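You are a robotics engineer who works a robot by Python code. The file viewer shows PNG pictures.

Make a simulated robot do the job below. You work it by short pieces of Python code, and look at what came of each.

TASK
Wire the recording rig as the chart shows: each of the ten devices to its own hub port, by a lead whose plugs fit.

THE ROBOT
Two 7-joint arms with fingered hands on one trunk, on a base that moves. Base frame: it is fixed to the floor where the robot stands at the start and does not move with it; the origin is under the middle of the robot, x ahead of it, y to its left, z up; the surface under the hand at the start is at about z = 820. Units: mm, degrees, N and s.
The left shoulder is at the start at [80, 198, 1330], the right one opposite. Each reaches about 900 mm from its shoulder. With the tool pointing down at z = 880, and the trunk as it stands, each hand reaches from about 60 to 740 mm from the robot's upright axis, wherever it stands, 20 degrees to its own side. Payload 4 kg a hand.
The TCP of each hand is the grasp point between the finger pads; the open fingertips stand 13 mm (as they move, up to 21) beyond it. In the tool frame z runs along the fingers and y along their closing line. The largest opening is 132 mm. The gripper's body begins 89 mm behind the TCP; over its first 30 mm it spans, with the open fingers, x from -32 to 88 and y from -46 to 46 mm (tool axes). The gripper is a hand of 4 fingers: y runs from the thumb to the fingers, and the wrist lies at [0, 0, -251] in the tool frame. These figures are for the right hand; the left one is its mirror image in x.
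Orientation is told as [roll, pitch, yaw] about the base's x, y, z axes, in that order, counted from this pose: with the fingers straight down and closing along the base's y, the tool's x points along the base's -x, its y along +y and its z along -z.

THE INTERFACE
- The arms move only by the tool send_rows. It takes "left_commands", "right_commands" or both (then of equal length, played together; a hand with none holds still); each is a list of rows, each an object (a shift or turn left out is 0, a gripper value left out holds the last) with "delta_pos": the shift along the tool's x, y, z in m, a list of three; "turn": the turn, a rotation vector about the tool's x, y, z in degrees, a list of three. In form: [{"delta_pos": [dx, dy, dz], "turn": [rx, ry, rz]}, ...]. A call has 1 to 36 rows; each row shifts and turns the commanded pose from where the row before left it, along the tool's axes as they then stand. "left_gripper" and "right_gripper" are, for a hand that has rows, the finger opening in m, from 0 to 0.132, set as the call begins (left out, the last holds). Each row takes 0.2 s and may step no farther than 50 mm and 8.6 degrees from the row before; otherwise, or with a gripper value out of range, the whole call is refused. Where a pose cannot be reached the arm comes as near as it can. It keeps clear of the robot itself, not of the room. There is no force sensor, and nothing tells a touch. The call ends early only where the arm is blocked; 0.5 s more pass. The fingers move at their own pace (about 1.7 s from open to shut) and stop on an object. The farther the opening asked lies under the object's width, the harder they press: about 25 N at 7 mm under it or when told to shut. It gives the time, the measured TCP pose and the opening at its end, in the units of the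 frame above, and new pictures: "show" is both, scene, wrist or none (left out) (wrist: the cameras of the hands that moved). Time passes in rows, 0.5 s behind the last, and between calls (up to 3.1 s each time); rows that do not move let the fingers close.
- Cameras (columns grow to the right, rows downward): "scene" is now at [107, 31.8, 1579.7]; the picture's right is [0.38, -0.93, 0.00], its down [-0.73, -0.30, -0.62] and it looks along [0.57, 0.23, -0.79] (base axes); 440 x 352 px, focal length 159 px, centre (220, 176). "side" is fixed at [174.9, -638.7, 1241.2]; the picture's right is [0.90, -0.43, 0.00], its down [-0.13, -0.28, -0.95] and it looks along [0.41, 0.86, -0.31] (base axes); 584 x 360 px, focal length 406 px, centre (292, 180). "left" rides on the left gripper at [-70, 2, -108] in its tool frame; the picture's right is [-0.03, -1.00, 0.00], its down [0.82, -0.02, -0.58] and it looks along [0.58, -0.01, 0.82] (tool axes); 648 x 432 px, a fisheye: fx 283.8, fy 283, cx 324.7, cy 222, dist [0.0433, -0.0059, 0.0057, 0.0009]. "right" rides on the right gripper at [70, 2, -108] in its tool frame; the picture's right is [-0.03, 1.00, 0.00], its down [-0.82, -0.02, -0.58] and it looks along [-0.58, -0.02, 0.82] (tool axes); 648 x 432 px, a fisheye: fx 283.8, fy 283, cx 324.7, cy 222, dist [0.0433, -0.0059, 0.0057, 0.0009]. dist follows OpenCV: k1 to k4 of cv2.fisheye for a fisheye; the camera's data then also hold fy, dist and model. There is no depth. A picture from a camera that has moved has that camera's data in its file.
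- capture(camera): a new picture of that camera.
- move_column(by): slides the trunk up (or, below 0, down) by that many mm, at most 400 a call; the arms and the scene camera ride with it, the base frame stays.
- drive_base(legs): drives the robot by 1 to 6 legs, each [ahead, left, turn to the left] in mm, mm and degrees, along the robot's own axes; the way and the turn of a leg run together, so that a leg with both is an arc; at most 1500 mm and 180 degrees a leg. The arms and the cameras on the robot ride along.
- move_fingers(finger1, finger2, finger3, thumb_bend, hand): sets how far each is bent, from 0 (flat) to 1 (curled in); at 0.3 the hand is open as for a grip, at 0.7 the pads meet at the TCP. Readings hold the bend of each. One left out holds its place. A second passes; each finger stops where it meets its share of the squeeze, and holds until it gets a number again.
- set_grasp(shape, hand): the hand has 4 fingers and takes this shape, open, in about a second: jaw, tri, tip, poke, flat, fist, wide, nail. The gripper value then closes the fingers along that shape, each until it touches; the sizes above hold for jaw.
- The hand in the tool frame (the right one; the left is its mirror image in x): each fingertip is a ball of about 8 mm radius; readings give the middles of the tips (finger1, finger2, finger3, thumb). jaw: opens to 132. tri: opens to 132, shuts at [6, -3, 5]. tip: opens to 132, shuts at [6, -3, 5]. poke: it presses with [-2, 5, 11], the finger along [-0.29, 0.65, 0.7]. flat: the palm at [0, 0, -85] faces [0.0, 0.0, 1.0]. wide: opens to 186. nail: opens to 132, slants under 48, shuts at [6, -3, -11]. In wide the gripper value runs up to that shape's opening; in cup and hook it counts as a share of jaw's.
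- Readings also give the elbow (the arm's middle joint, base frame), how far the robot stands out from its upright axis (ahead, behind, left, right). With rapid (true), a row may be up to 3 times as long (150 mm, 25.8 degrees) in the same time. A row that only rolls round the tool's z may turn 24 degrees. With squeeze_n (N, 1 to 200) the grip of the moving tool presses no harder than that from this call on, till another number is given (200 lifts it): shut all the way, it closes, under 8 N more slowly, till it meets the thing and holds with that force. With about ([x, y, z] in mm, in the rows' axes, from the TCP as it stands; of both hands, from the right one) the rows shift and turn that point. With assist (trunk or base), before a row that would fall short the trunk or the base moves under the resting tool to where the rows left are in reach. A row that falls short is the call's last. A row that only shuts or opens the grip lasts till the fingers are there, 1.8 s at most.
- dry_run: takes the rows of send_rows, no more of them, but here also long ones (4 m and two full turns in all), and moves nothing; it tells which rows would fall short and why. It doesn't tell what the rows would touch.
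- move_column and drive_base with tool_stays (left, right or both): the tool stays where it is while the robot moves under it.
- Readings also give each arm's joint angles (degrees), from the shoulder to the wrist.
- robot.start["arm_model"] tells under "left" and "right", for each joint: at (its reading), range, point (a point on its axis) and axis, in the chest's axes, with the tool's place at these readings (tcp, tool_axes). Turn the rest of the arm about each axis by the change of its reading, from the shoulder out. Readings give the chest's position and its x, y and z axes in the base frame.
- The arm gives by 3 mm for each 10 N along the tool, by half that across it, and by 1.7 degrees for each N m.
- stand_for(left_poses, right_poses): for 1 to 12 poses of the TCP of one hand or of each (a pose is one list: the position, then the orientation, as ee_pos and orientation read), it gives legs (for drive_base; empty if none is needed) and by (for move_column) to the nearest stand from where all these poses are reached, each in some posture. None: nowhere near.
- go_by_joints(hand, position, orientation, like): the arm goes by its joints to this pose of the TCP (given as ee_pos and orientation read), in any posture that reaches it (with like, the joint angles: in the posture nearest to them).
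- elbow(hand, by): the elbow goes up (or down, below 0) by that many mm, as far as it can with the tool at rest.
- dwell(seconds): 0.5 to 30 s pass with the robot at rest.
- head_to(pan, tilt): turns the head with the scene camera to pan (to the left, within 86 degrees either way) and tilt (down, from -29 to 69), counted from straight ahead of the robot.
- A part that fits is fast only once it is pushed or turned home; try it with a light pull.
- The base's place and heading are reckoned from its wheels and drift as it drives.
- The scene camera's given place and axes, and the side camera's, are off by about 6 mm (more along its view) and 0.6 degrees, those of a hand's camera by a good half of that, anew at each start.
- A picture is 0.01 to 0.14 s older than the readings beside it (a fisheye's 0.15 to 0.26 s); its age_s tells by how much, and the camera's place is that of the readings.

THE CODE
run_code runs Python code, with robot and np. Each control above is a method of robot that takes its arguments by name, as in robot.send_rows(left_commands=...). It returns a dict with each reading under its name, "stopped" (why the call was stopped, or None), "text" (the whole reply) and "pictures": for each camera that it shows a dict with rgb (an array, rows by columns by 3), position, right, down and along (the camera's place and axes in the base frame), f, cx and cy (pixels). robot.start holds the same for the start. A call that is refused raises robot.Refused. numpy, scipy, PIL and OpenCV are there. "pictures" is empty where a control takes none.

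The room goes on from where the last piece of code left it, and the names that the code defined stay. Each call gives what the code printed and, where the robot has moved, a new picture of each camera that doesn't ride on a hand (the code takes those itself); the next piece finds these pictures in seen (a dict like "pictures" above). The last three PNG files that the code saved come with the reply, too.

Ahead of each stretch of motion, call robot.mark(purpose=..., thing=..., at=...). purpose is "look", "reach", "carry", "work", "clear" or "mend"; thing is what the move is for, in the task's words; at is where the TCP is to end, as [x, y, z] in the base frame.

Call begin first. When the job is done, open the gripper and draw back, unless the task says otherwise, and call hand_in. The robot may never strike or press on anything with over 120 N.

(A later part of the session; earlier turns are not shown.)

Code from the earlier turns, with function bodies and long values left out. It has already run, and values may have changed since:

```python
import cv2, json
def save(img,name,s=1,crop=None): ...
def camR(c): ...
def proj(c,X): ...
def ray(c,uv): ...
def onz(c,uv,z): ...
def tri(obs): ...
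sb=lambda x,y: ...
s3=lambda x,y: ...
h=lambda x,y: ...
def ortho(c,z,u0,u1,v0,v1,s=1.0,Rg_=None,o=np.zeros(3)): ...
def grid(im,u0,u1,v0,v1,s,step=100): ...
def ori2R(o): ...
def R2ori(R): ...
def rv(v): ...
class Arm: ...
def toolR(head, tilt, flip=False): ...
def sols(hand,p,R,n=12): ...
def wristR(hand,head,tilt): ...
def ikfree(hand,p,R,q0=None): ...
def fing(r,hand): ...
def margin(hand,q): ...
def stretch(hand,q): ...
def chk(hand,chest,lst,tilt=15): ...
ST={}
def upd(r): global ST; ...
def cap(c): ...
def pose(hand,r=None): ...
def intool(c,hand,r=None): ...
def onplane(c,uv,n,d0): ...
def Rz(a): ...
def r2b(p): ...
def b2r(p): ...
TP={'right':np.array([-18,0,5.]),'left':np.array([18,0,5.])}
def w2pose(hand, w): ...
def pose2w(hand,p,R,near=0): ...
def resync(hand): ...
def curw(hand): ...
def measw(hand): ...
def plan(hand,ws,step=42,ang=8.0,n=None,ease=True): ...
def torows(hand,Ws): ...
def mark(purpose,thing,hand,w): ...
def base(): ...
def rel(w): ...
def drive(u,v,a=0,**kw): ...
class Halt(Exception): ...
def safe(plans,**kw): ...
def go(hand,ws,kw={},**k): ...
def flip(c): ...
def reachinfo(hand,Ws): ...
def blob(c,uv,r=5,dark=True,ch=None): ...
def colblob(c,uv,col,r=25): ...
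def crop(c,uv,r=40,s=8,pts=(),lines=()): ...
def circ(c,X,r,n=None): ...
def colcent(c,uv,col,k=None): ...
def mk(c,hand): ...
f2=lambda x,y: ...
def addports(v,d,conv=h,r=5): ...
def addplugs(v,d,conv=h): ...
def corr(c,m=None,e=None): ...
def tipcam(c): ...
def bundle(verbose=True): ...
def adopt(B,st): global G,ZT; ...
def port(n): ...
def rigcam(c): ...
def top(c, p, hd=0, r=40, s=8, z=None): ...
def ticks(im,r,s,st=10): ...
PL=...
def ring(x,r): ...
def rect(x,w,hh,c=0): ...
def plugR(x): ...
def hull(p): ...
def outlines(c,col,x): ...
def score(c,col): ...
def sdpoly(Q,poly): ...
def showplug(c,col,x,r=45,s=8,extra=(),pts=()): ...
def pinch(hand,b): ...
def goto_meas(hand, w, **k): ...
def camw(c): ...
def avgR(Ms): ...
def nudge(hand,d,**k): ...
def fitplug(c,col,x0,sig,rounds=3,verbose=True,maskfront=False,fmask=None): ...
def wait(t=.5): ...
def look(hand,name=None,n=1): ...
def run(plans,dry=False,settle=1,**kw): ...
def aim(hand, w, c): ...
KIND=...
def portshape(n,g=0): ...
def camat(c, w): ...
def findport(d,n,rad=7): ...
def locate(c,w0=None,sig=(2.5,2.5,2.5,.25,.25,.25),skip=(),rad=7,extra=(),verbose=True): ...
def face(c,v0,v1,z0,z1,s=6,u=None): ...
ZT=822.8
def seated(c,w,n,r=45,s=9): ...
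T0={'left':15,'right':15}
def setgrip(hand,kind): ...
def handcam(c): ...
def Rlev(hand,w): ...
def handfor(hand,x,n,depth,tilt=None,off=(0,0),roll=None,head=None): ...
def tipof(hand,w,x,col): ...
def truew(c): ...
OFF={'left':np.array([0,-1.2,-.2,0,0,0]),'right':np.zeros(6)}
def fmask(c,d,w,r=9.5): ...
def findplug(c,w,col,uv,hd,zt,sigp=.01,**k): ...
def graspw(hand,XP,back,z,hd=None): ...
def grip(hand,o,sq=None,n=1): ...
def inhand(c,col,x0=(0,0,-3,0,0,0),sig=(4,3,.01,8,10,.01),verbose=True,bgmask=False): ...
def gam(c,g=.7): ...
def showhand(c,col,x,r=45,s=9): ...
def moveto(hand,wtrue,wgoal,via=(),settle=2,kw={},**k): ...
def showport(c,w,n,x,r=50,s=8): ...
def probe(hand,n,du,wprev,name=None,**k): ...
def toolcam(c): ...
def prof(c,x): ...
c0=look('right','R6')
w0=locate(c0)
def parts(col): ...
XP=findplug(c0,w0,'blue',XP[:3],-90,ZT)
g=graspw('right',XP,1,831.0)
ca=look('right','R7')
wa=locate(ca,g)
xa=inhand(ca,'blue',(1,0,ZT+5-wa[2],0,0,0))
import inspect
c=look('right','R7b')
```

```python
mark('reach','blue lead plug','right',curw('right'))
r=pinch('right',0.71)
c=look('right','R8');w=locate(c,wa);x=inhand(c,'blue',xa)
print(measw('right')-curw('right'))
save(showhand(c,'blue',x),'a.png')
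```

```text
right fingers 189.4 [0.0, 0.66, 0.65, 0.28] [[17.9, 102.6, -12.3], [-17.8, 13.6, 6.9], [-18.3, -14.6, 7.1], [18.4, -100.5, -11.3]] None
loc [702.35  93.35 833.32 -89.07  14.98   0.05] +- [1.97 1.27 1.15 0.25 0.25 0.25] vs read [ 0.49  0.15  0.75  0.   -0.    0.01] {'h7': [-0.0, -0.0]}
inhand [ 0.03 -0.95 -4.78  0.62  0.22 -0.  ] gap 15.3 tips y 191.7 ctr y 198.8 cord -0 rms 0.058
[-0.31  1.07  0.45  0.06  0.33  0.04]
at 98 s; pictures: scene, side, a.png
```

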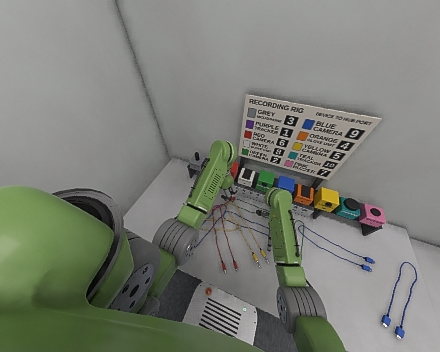

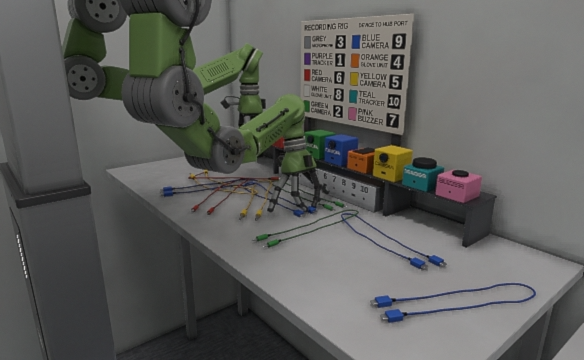

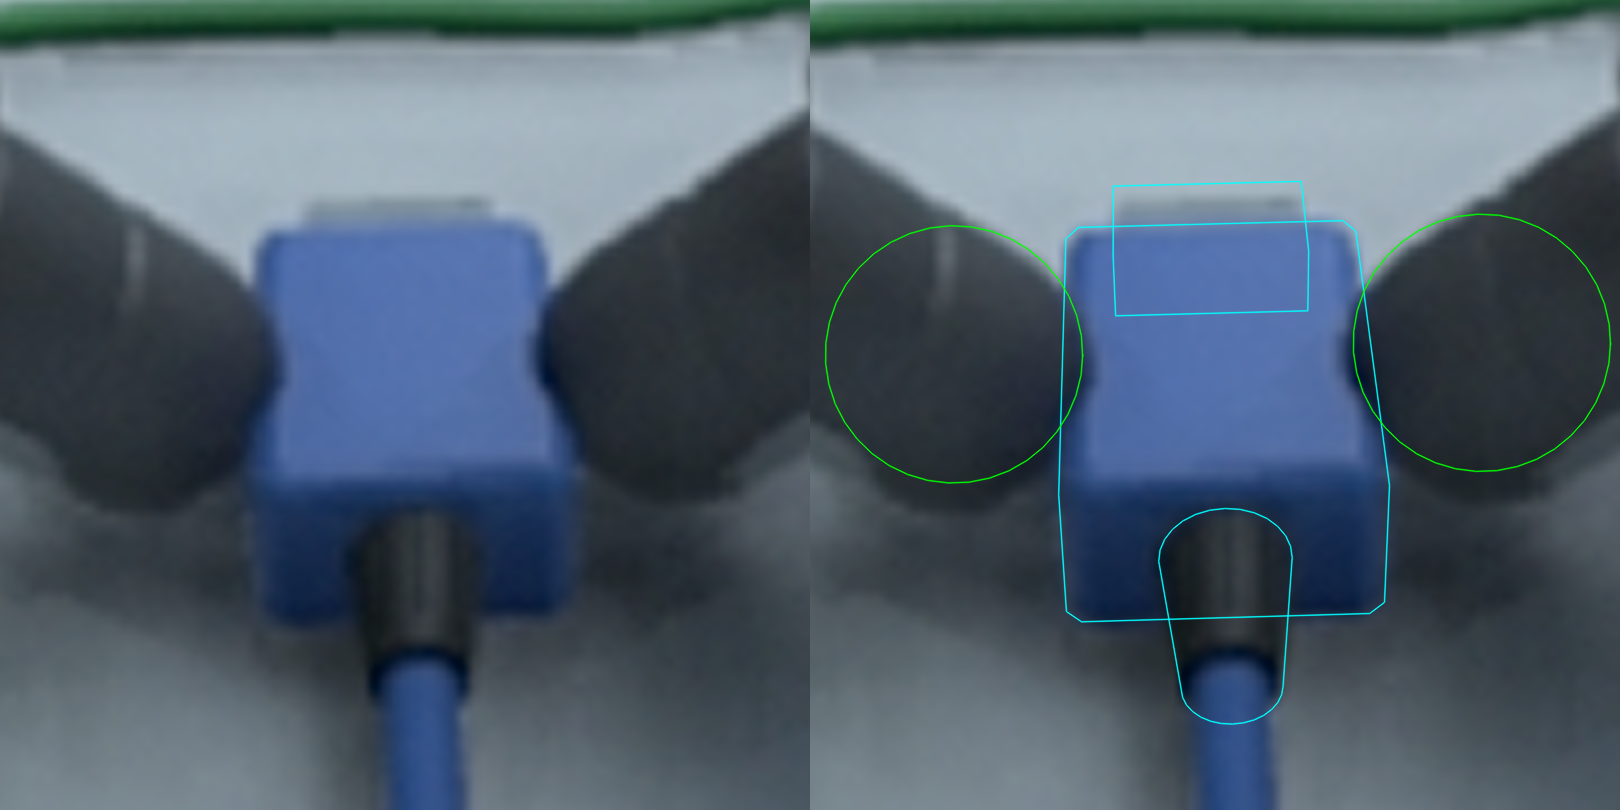

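```python
wg=handfor('right',x,'h6',-14);print(wg)
mark('carry','blue lead plug to hub port 6','right',wg)
w0=curw('right');w1=w0.copy();w1[2]+=24
go('right',[w1],step=8,kw=dict(settle=1))
c=look('right','R9');w=locate(c);x=inhand(c,'blue',x,sig=(4,3,3,8,10,5));fing(ST,'right') if 'stopped' in ST else None
save(showhand(c,'blue',x),'a.png');save(gam(c)['rgb'],'b.png',2)
```

```text
[793.72 170.75 855.54  -0.62  14.78   0.  ]
right t 99.8 w [700.95  95.6  856.73 -89.19  15.     0.29] err [-1.21  1.19  0.71  0.06  0.23  0.04] q [-21 -10  48  68 108 143 139]
loc [701.13  94.39 856.3  -89.21  15.     0.2 ] +- [0.48 0.3  0.64 0.2  0.15 0.24] vs read [-1.64 -1.08 -0.72  0.    0.05 -0.02] {'h6': [0.0, 0.0], 'h10': [-0.0, -0.0]}
inhand [ 1.03 -0.95 -5.8   0.37  0.8  -0.28] gap 15.2 tips y 192.4 ctr y 199.2 cord 1 rms 0.065
right fingers 190.4 [0.0, 0.66, 0.65, 0.28] [[18.0, 103.4, -12.8], [-17.8, 13.6, 6.9], [-18.3, -14.6, 7.1], [18.4, -100.5, -11.3]] None
at 100 s; pictures: scene, side, a.png, b.png
```

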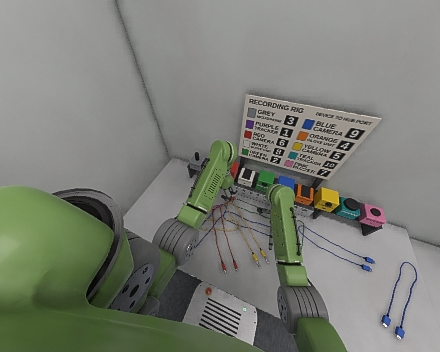

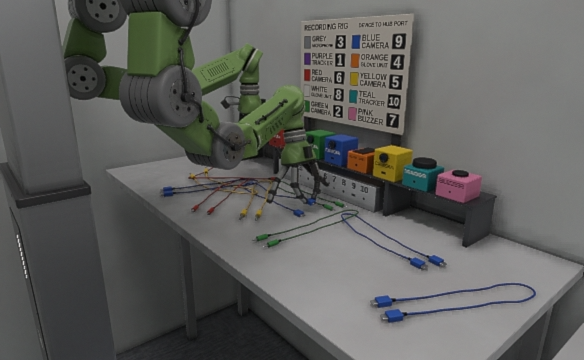

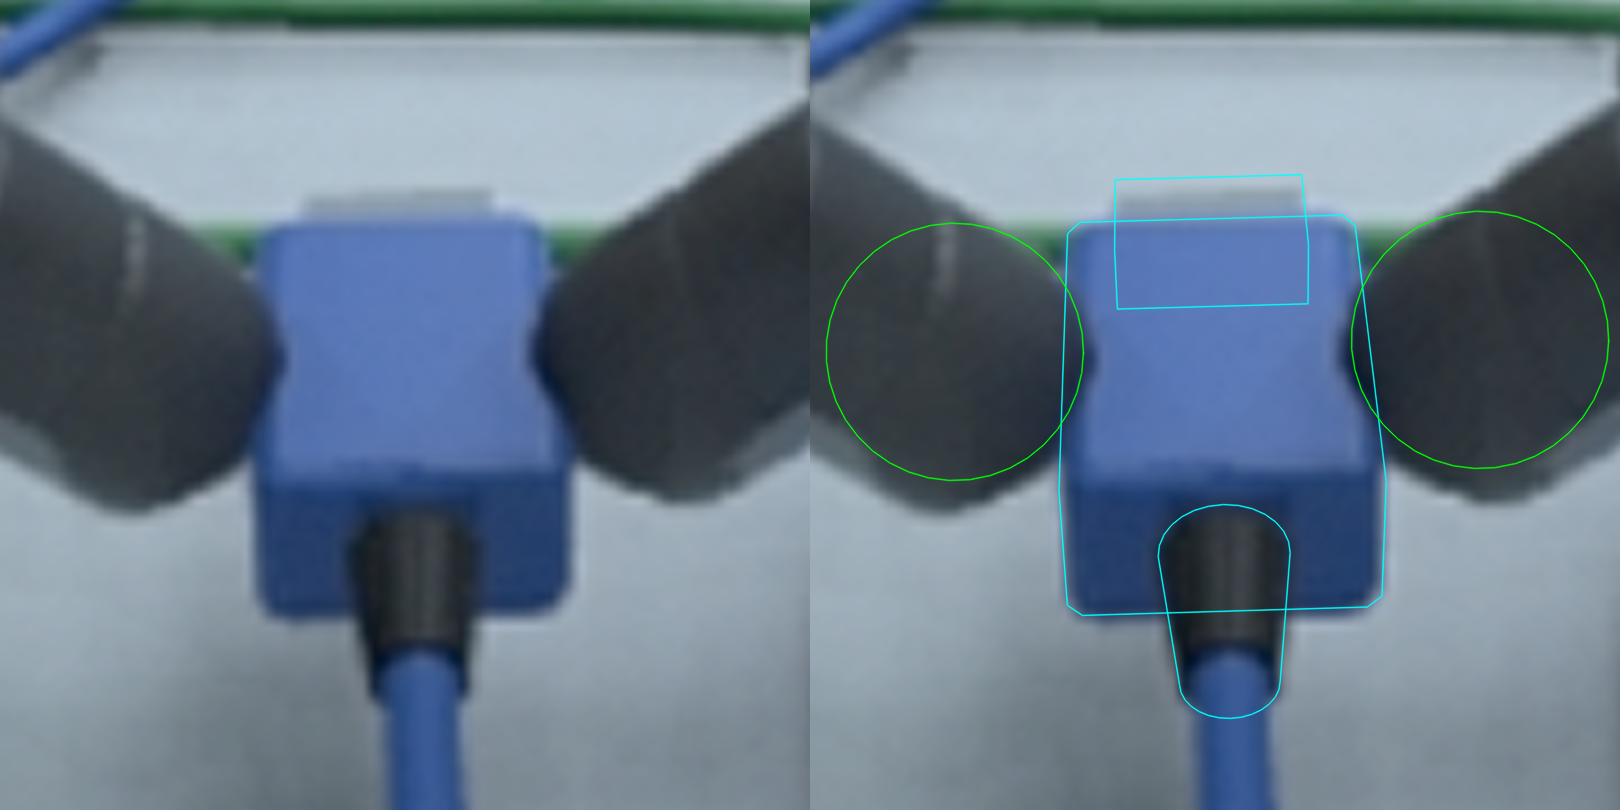

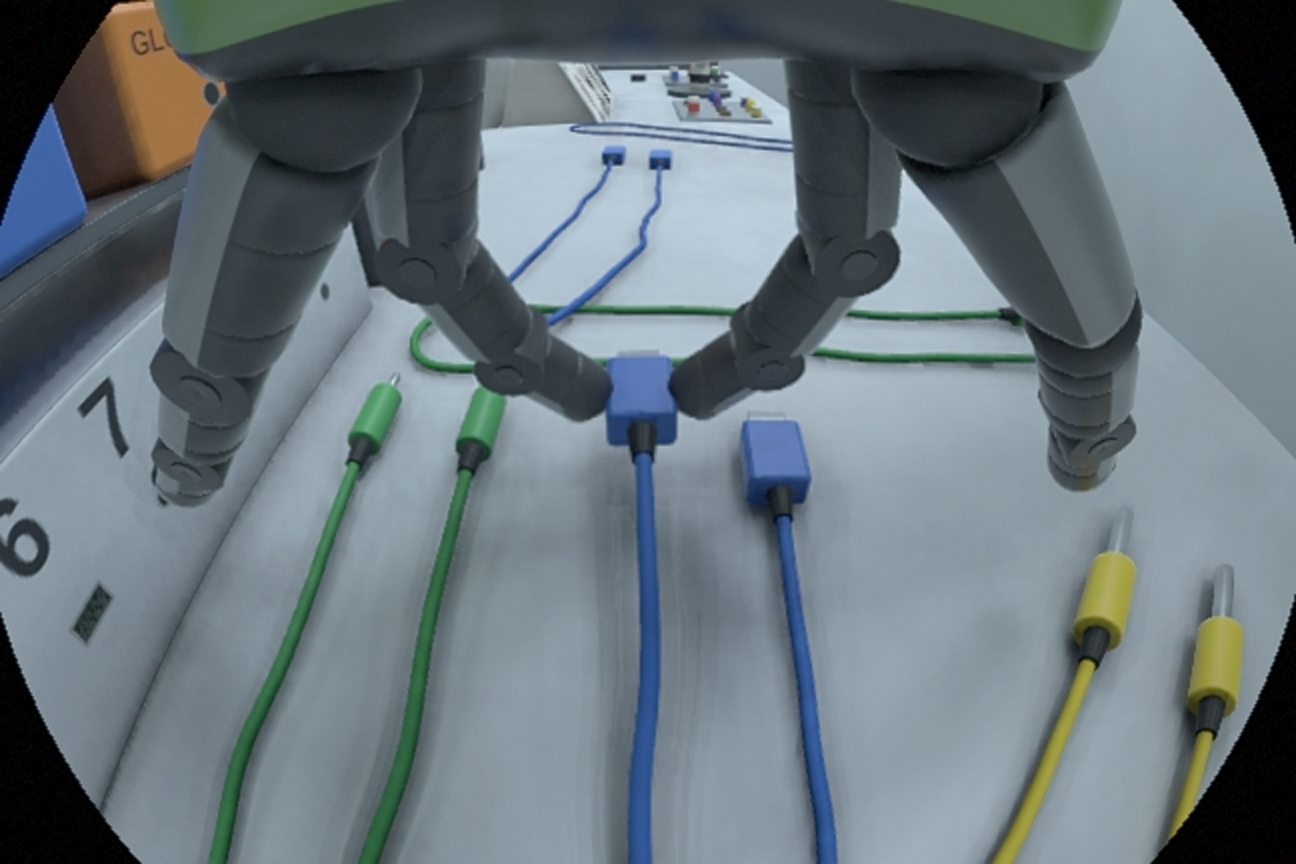

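```python
XH=x.copy()
wg=handfor('right',x,'h6',-9);print(wg,reachinfo('right',[wg]))
moveto('right',w,wg,via=[[730,140,864,-45,15,0],[768,167,859,-8,14.5,0]])
c=look('right','R10');w=locate(c,skip=['h6']);x=inhand(c,'blue',x,sig=(4,3,3,8,10,5))
print(tipof('right',w,x,'blue')-port('h6'))
save(showport(c,w,'h6',x),'a.png');save(gam(c)['rgb'],'b.png',2)
```

```text
[797.78 170.72 856.58  -0.37  14.2    0.28] [[479.12  19.04]]
right t 103.1 w [797.41 169.77 854.4   -0.44  14.     0.1 ] err [-1.4  -0.97 -1.89 -0.03  0.03 -0.23] q [-19  -6  45  66 139 112  73]
loc [800.72 171.09 854.52  -0.53  14.08   0.12] +- [0.11 0.15 0.12 0.09 0.14 0.05] vs read [ 0.72  0.22  0.28 -0.11  0.08 -0.  ] {'h3': [0.0, -0.1], 'h4': [0.0, 0.0], 'h8': [-0.0, 0.0], 'h9': [0.0, -0.0], 'white': [-0.0, 0.0]}
inhand [ 0.28 -0.99 -5.14  0.24  2.34 -0.37] gap 14.9 tips y 192.4 ctr y 199.1 cord 1 rms 0.058
[-6.83  0.21 -0.87]
at 103 s; pictures: scene, side, a.png, b.png
```

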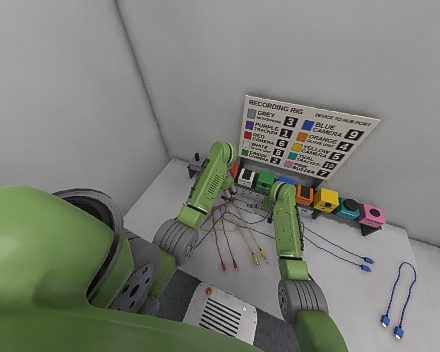

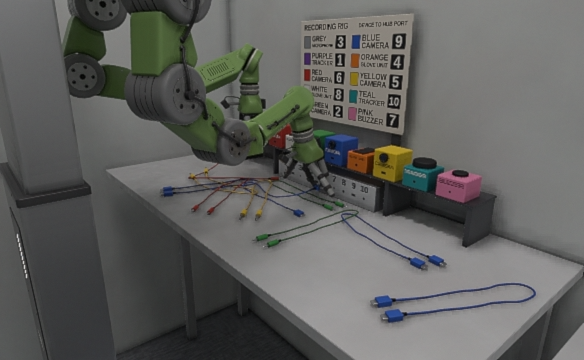

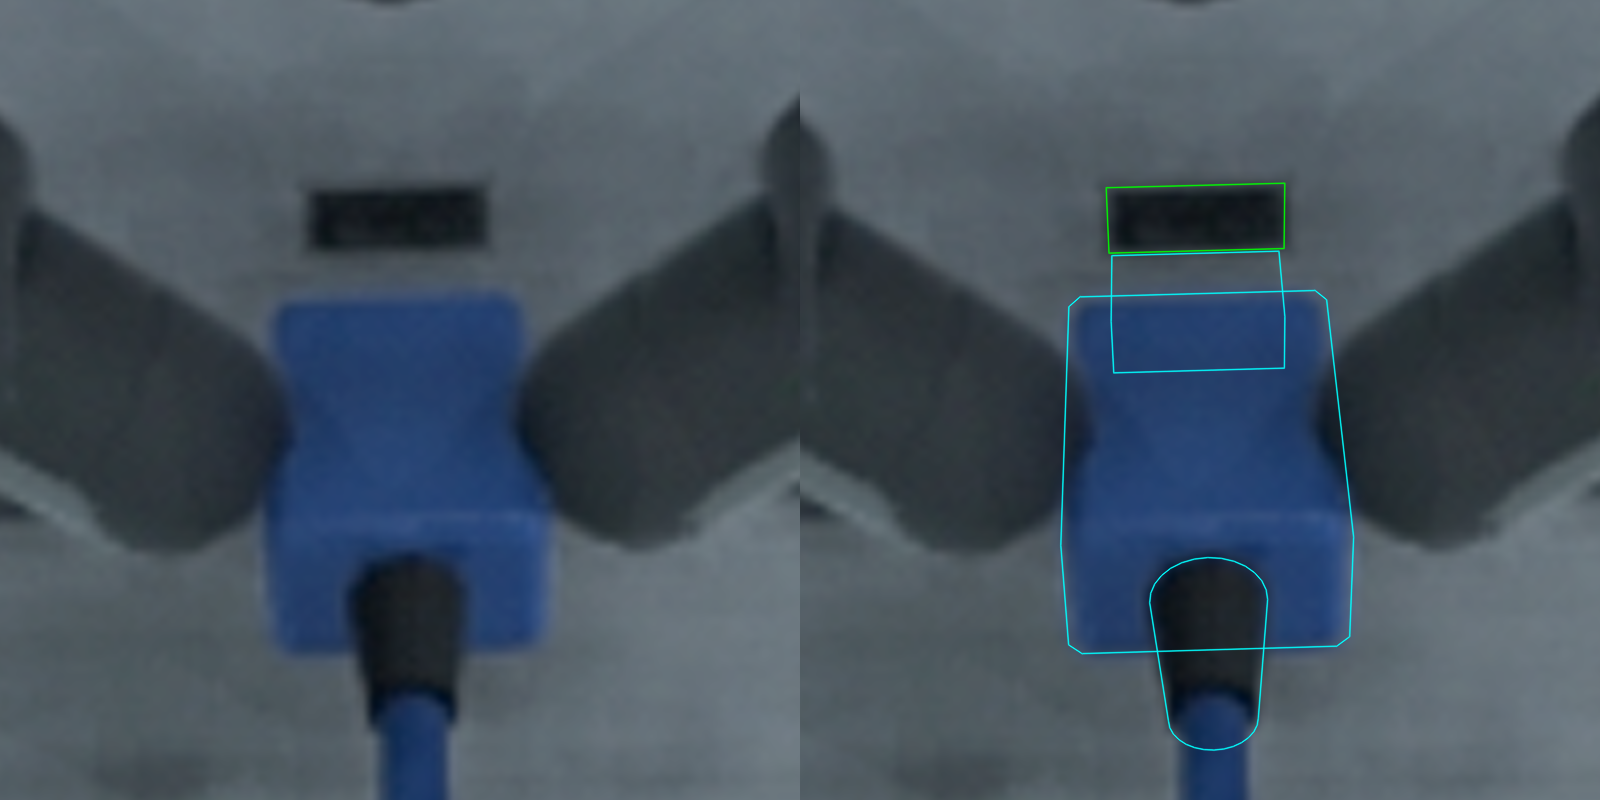

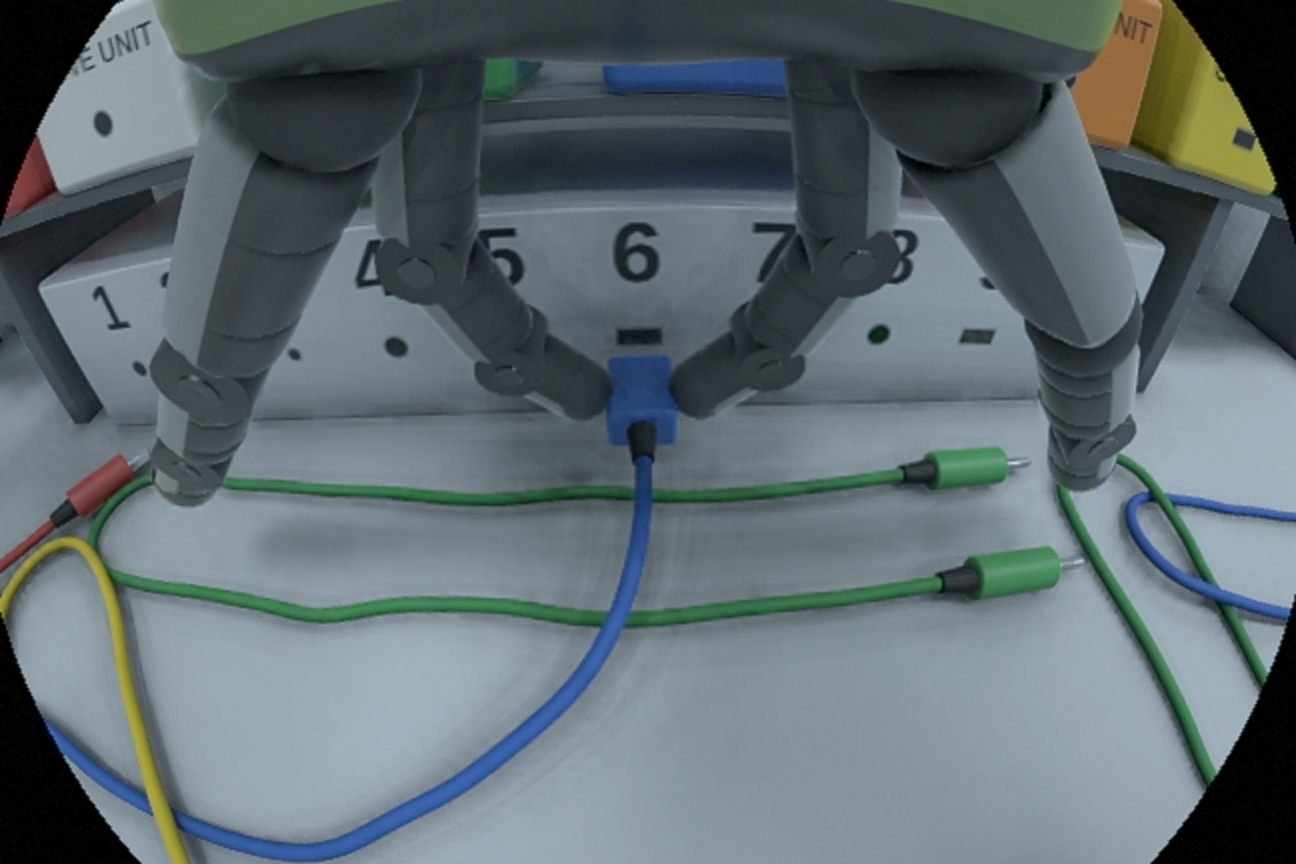

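```python
XH=np.array([.4,-.97,-5.25,.35,.4,-.2])
wg=handfor('right',XH,'h6',-1.5);print(wg)
moveto('right',w,wg,step=4)
c=look('right','R11');w=locate(c,skip=['h6']);x=inhand(c,'blue',XH,sig=(4,3,.01,8,10,5))
print(tipof('right',w,x,'blue')-port('h6'),tipof('right',w,XH,'blue')-port('h6'))
save(showport(c,w,'h6',x),'a.png')
```

```text
[805.86 170.75 856.02  -0.35  14.6    0.2 ]
right t 104.1 w [804.   170.62 857.2   -0.49  14.3    0.29] err [ 0.05  0.22 -0.59 -0.27 -0.19 -0.12] q [-19  -5  45  65 139 111  73]
loc [805.5  172.04 855.94  -0.53  14.37   0.25] +- [0.1  0.13 0.11 0.07 0.12 0.04] vs read [ 2.08  2.26  0.94 -0.04 -0.01  0.04] {'h1': [0.1, 0.1], 'h3': [0.0, -0.0], 'h4': [-0.0, -0.0], 'h8': [-0.0, 0.1], 'h9': [-0.0, -0.0], 'white': [-0.0, -0.1]}
inhand [ 0.41 -1.02 -5.25  0.16  1.86 -0.86] gap 14.9 tips y 192.4 ctr y 199.1 cord -1 rms 0.059
[-1.88  1.11  0.37] [-1.89  1.23 -0.17]
at 104 s; pictures: scene, side, a.png
```

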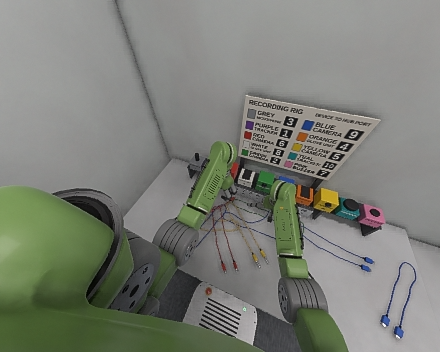

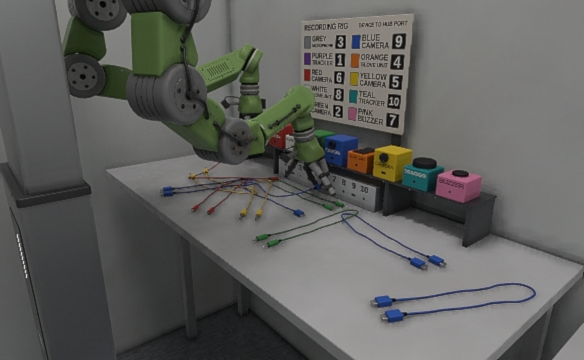

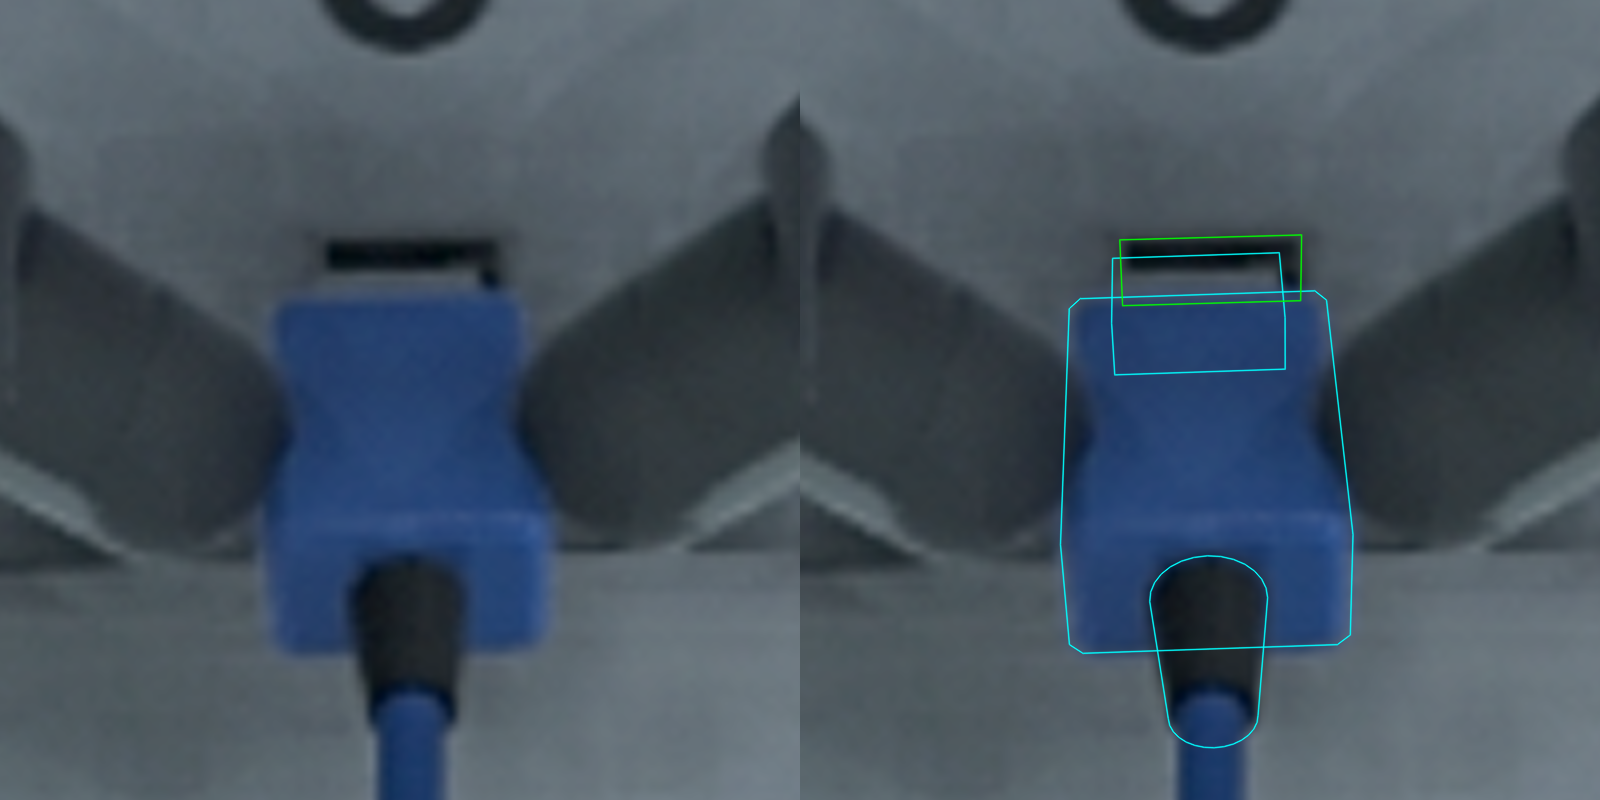

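```python
mark('work','blue lead plug into hub port 6','right',handfor('right',XH,'h6',8))
w1=curw('right');w1[1]-=1.1;w1[0]+=.5;w1[2]+=.2;w2=w1.copy();w2[0]+=4
go('right',[w1,w2],step=1.5,kw=dict(settle=1))
wp=w;c=look('right','R12');w=locate(c,skip=['h6']);x=inhand(c,'blue',XH,sig=(4,3,.01,8,10,5))
print(tipof('right',w,x,'blue')-port('h6'),w-wp)
save(showport(c,w,'h6',x),'a.png')
```

```text
right t 105.7 w [806.24 168.84 856.97  -0.49  14.2    0.29] err [-2.2  -0.46 -1.03 -0.27 -0.29 -0.12] q [-18  -4  45  65 140 111  73]
loc [808.21 171.13 855.82  -0.58  14.3    0.27] +- [0.1  0.13 0.1  0.07 0.12 0.04] vs read [ 0.82  1.87  0.21 -0.06  0.01  0.1 ] {'h1': [0.1, 0.1], 'h3': [0.0, 0.0], 'h4': [-0.0, -0.0], 'h8': [-0.0, 0.0], 'h9': [-0.0, 0.0], 'white': [-0.0, -0.1]}
inhand [ 0.21 -1.06 -5.25  0.37  4.77 -0.57] gap 14.8 tips y 192.4 ctr y 199.3 cord 1 rms 0.051
[0.57 0.21 1.29] [ 2.71 -0.91 -0.12 -0.06 -0.08  0.02]
at 106 s; pictures: scene, side, a.png
```

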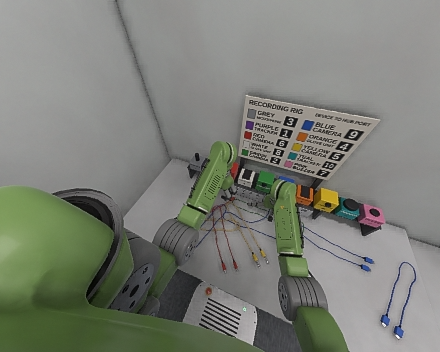

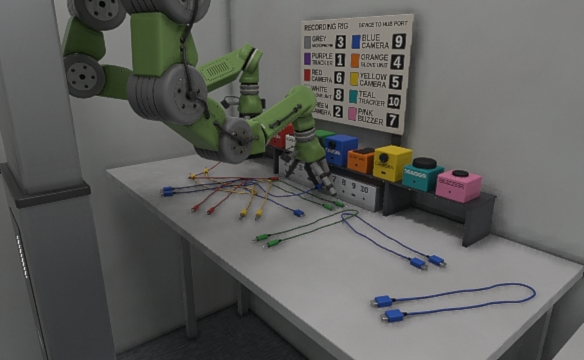

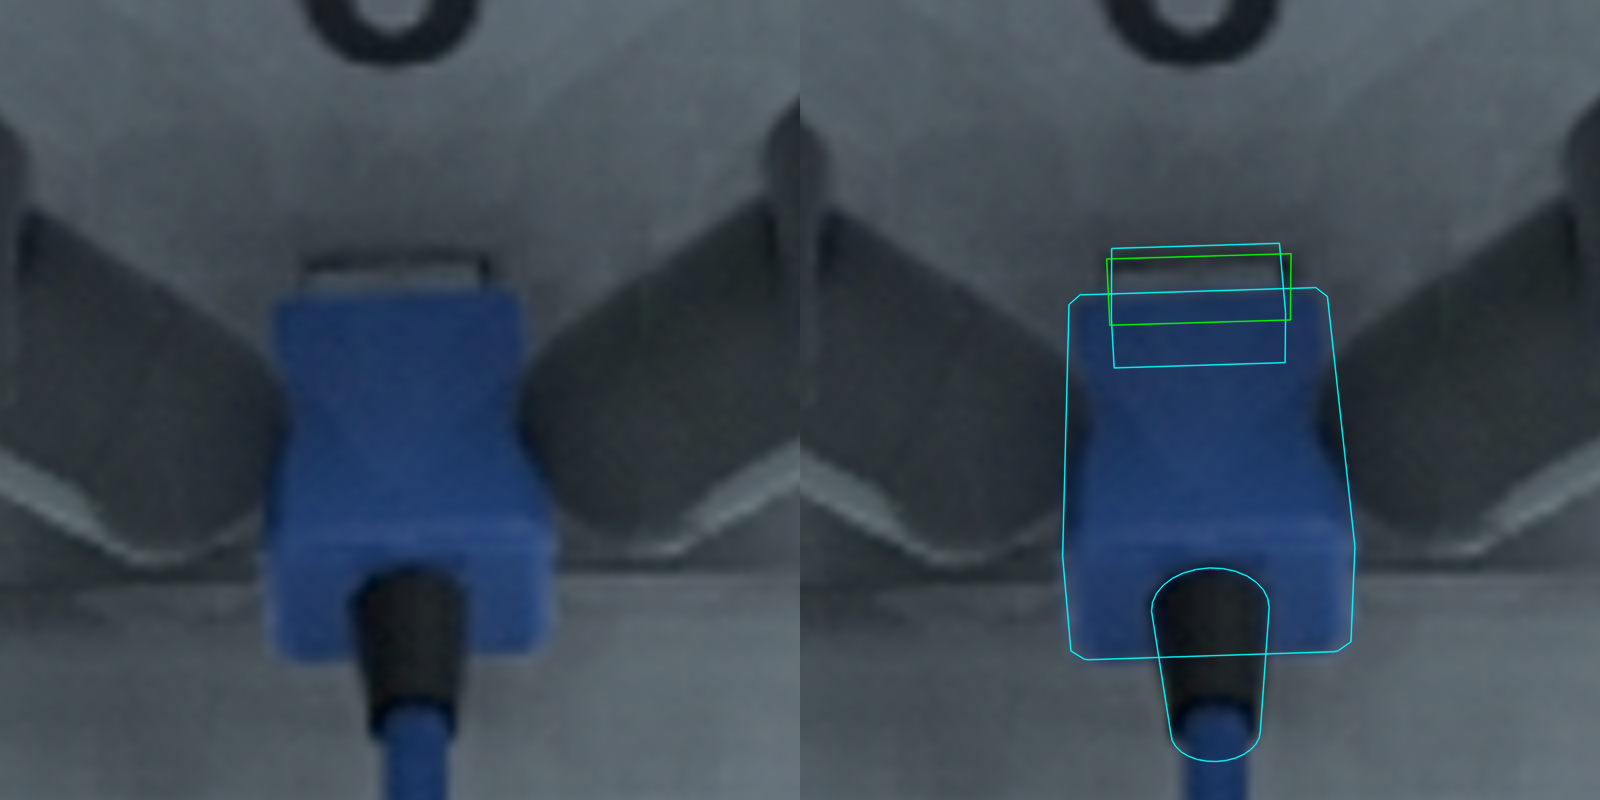

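```python
w1=curw('right');w1[2]+=.8;w1[0]+=1;w1[1]-=.2;w2=w1.copy();w2[0]+=2.5
go('right',[w1,w2],step=2,kw=dict(settle=1))
wp=w;c=look('right','R13');w=locate(c,skip=['h6']);x=inhand(c,'blue',XH,sig=(4,3,.01,8,10,5))
print(tipof('right',w,x,'blue')-port('h6'),w-wp)
save(showport(c,w,'h6',x),'a.png')
```

```text
right t 106.6 w [808.61 170.5  859.27  -0.59  14.2    0.29] err [-3.34  1.4   0.47 -0.37 -0.29 -0.12] q [-18  -4  44  64 140 111  72]
loc [810.46 170.93 858.03  -0.63  14.3    0.28] +- [0.09 0.11 0.07 0.05 0.09 0.03] vs read [ 0.79  0.71  0.4  -0.03 -0.11  0.05] {'h1': [0.1, 0.1], 'h3': [-0.0, 0.0], 'h4': [0.1, 0.0], 'h8': [-0.1, 0.1], 'h9': [-0.1, 0.0], 'orange': [0.1, -0.1], 'white': [-0.0, -0.1]}
inhand [-0.74 -0.99 -5.25  0.31 -1.15 -0.33] gap 15.0 tips y 191.9 ctr y 200.4 cord -7 rms 0.06
[1.91 0.07 1.35] [ 2.25 -0.2   2.21 -0.05  0.    0.02]
at 107 s; pictures: scene, side, a.png
```

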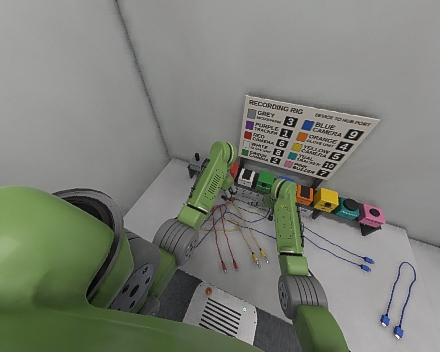

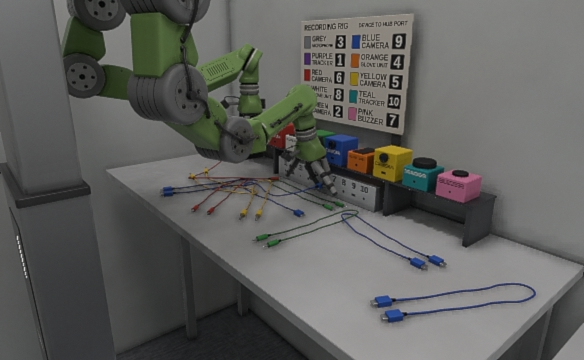

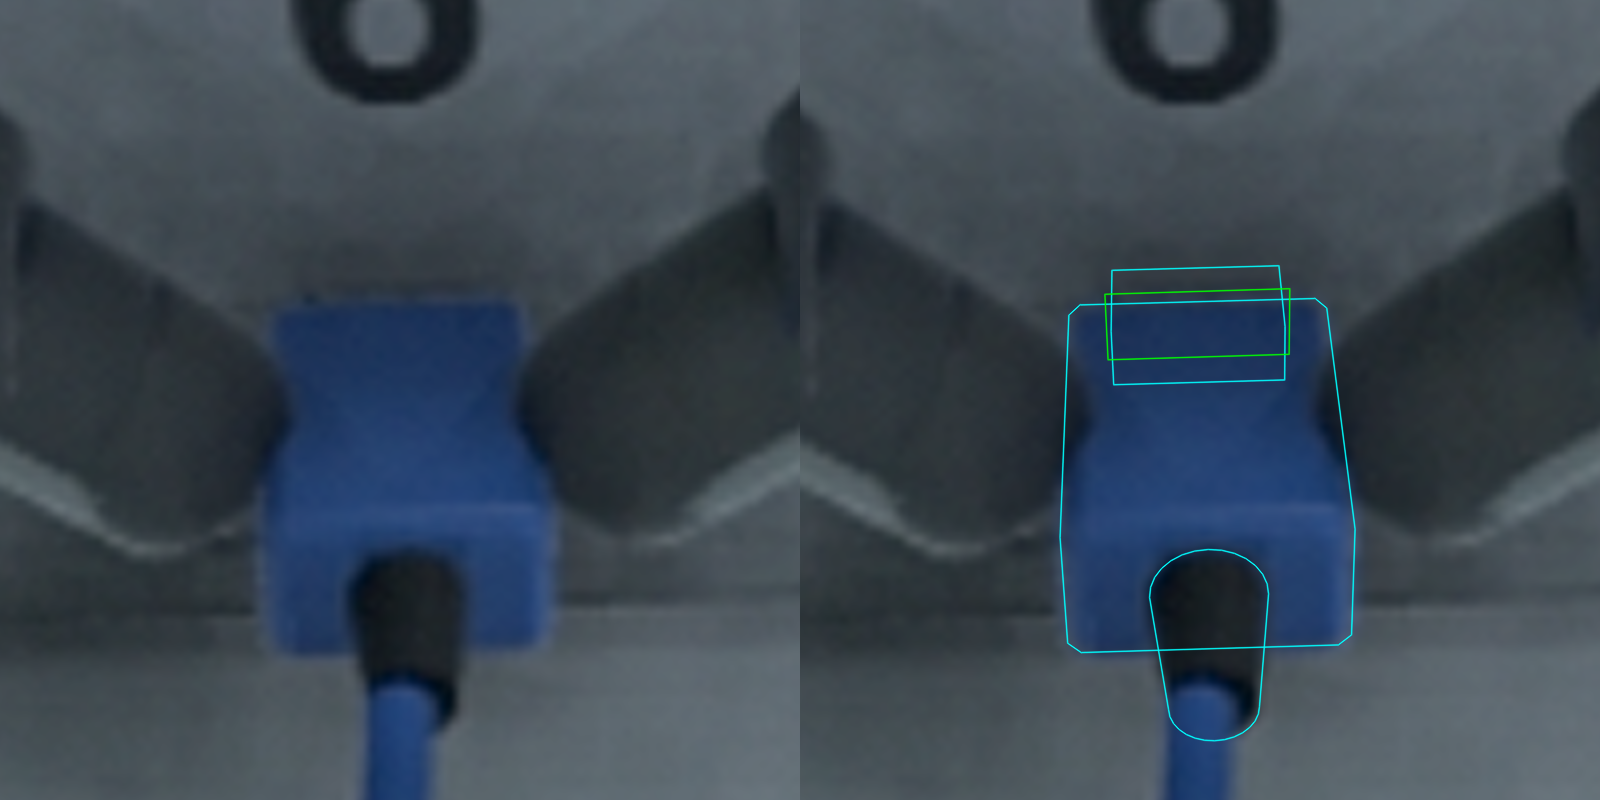

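```python
w1=curw('right');w1[2]-=1.5;w1[0]+=1;w2=w1.copy();w2[0]+=2.5
go('right',[w1,w2],step=2,kw=dict(settle=1))
wp=w;c=look('right','R14');w=locate(c,skip=['h6']);x=inhand(c,'blue',XH,sig=(4,3,.01,8,10,5))
print(tipof('right',w,x,'blue')-port('h6'),w-wp,w-curw('right'));fing(ST,'right')
save(showport(c,w,'h6',x),'a.png')
```

```text
right t 108.1 w [814.71 168.5  855.77  -0.59  14.2    0.29] err [-0.74 -0.6  -1.53 -0.37 -0.29 -0.12] q [-18  -3  44  63 140 110  73]
loc [816.03 170.5  855.31  -0.65  14.34   0.2 ] +- [0.09 0.12 0.08 0.06 0.12 0.04] vs read [ 1.34  0.65 -0.5  -0.04  0.1  -0.02] {'h1': [0.1, 0.1], 'h3': [-0.1, -0.1], 'h4': [0.1, -0.0], 'h8': [-0.0, 0.0], 'h9': [-0.1, 0.0], 'orange': [0.1, -0.1]}
inhand [-3.63 -0.92 -5.25  0.65  3.26 -0.28] gap 9.2 tips y 188.3 ctr y 203.9 cord 4 rms 0.07
[ 4.59 -0.17  0.29] [ 5.57 -0.43 -2.72 -0.02  0.04 -0.08] [ 0.58  1.4  -1.98 -0.43 -0.15 -0.21]
right fingers 190.5 [0.0, 0.68, 0.67, 0.29] [[18.0, 103.4, -12.8], [-17.9, 10.2, 6.3], [-17.9, -12.3, 6.1], [17.7, -102.3, -11.9]] None
at 108 s; pictures: scene, side, a.png
```

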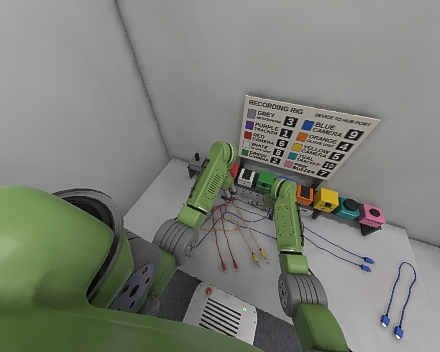

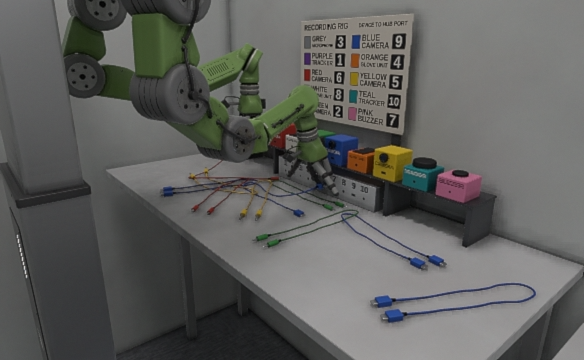

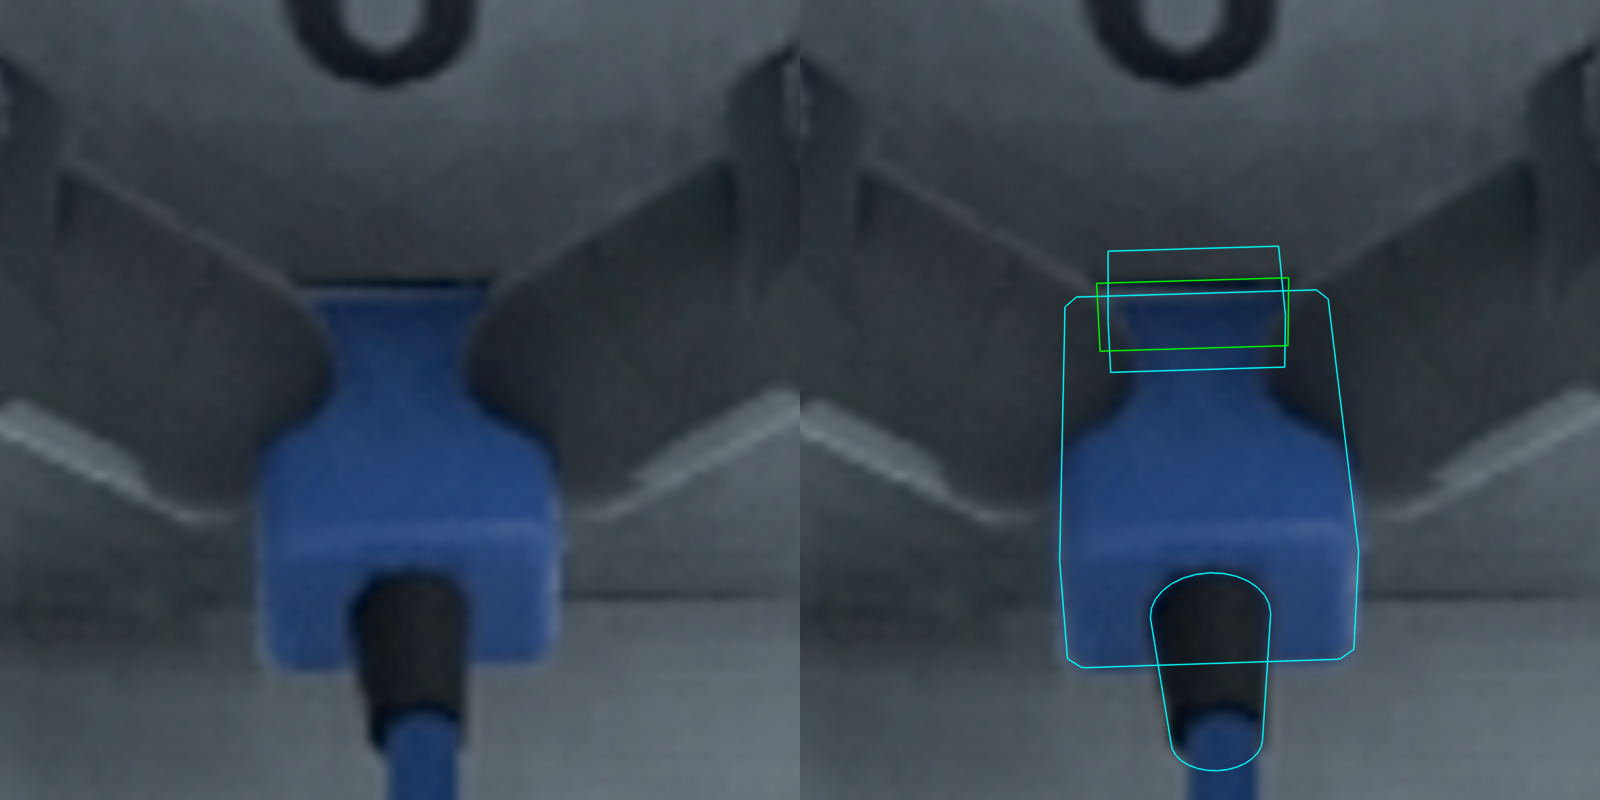

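```python
c=look('right','R15');w=locate(c,skip=['h6']);fing(ST,'right');print(c['t'],c.get('age_s'))
d=camat(c,w)
save(showport(c,w,'h6',x),'a.png');save(gam(c)['rgb'],'b.png',2)
s=cap('side');save(crop(gam(s),(320,185),45,10),'c.png')
```

```text
loc [816.03 170.49 855.31  -0.65  14.34   0.2 ] +- [0.09 0.12 0.08 0.06 0.12 0.04] vs read [ 1.35  0.65 -0.51 -0.04  0.1  -0.02] {'h1': [0.0, 0.1], 'h3': [-0.1, -0.1], 'h4': [0.1, -0.0], 'h8': [-0.0, 0.0], 'h9': [-0.1, 0.0], 'orange': [0.1, -0.1]}
right fingers 190.5 [0.0, 0.68, 0.67, 0.29] [[18.0, 103.4, -12.8], [-17.9, 10.2, 6.3], [-17.9, -12.3, 6.1], [17.7, -102.3, -11.9]] None
108.1 0.183
at 108 s; pictures: a.png, b.png, c.png
```

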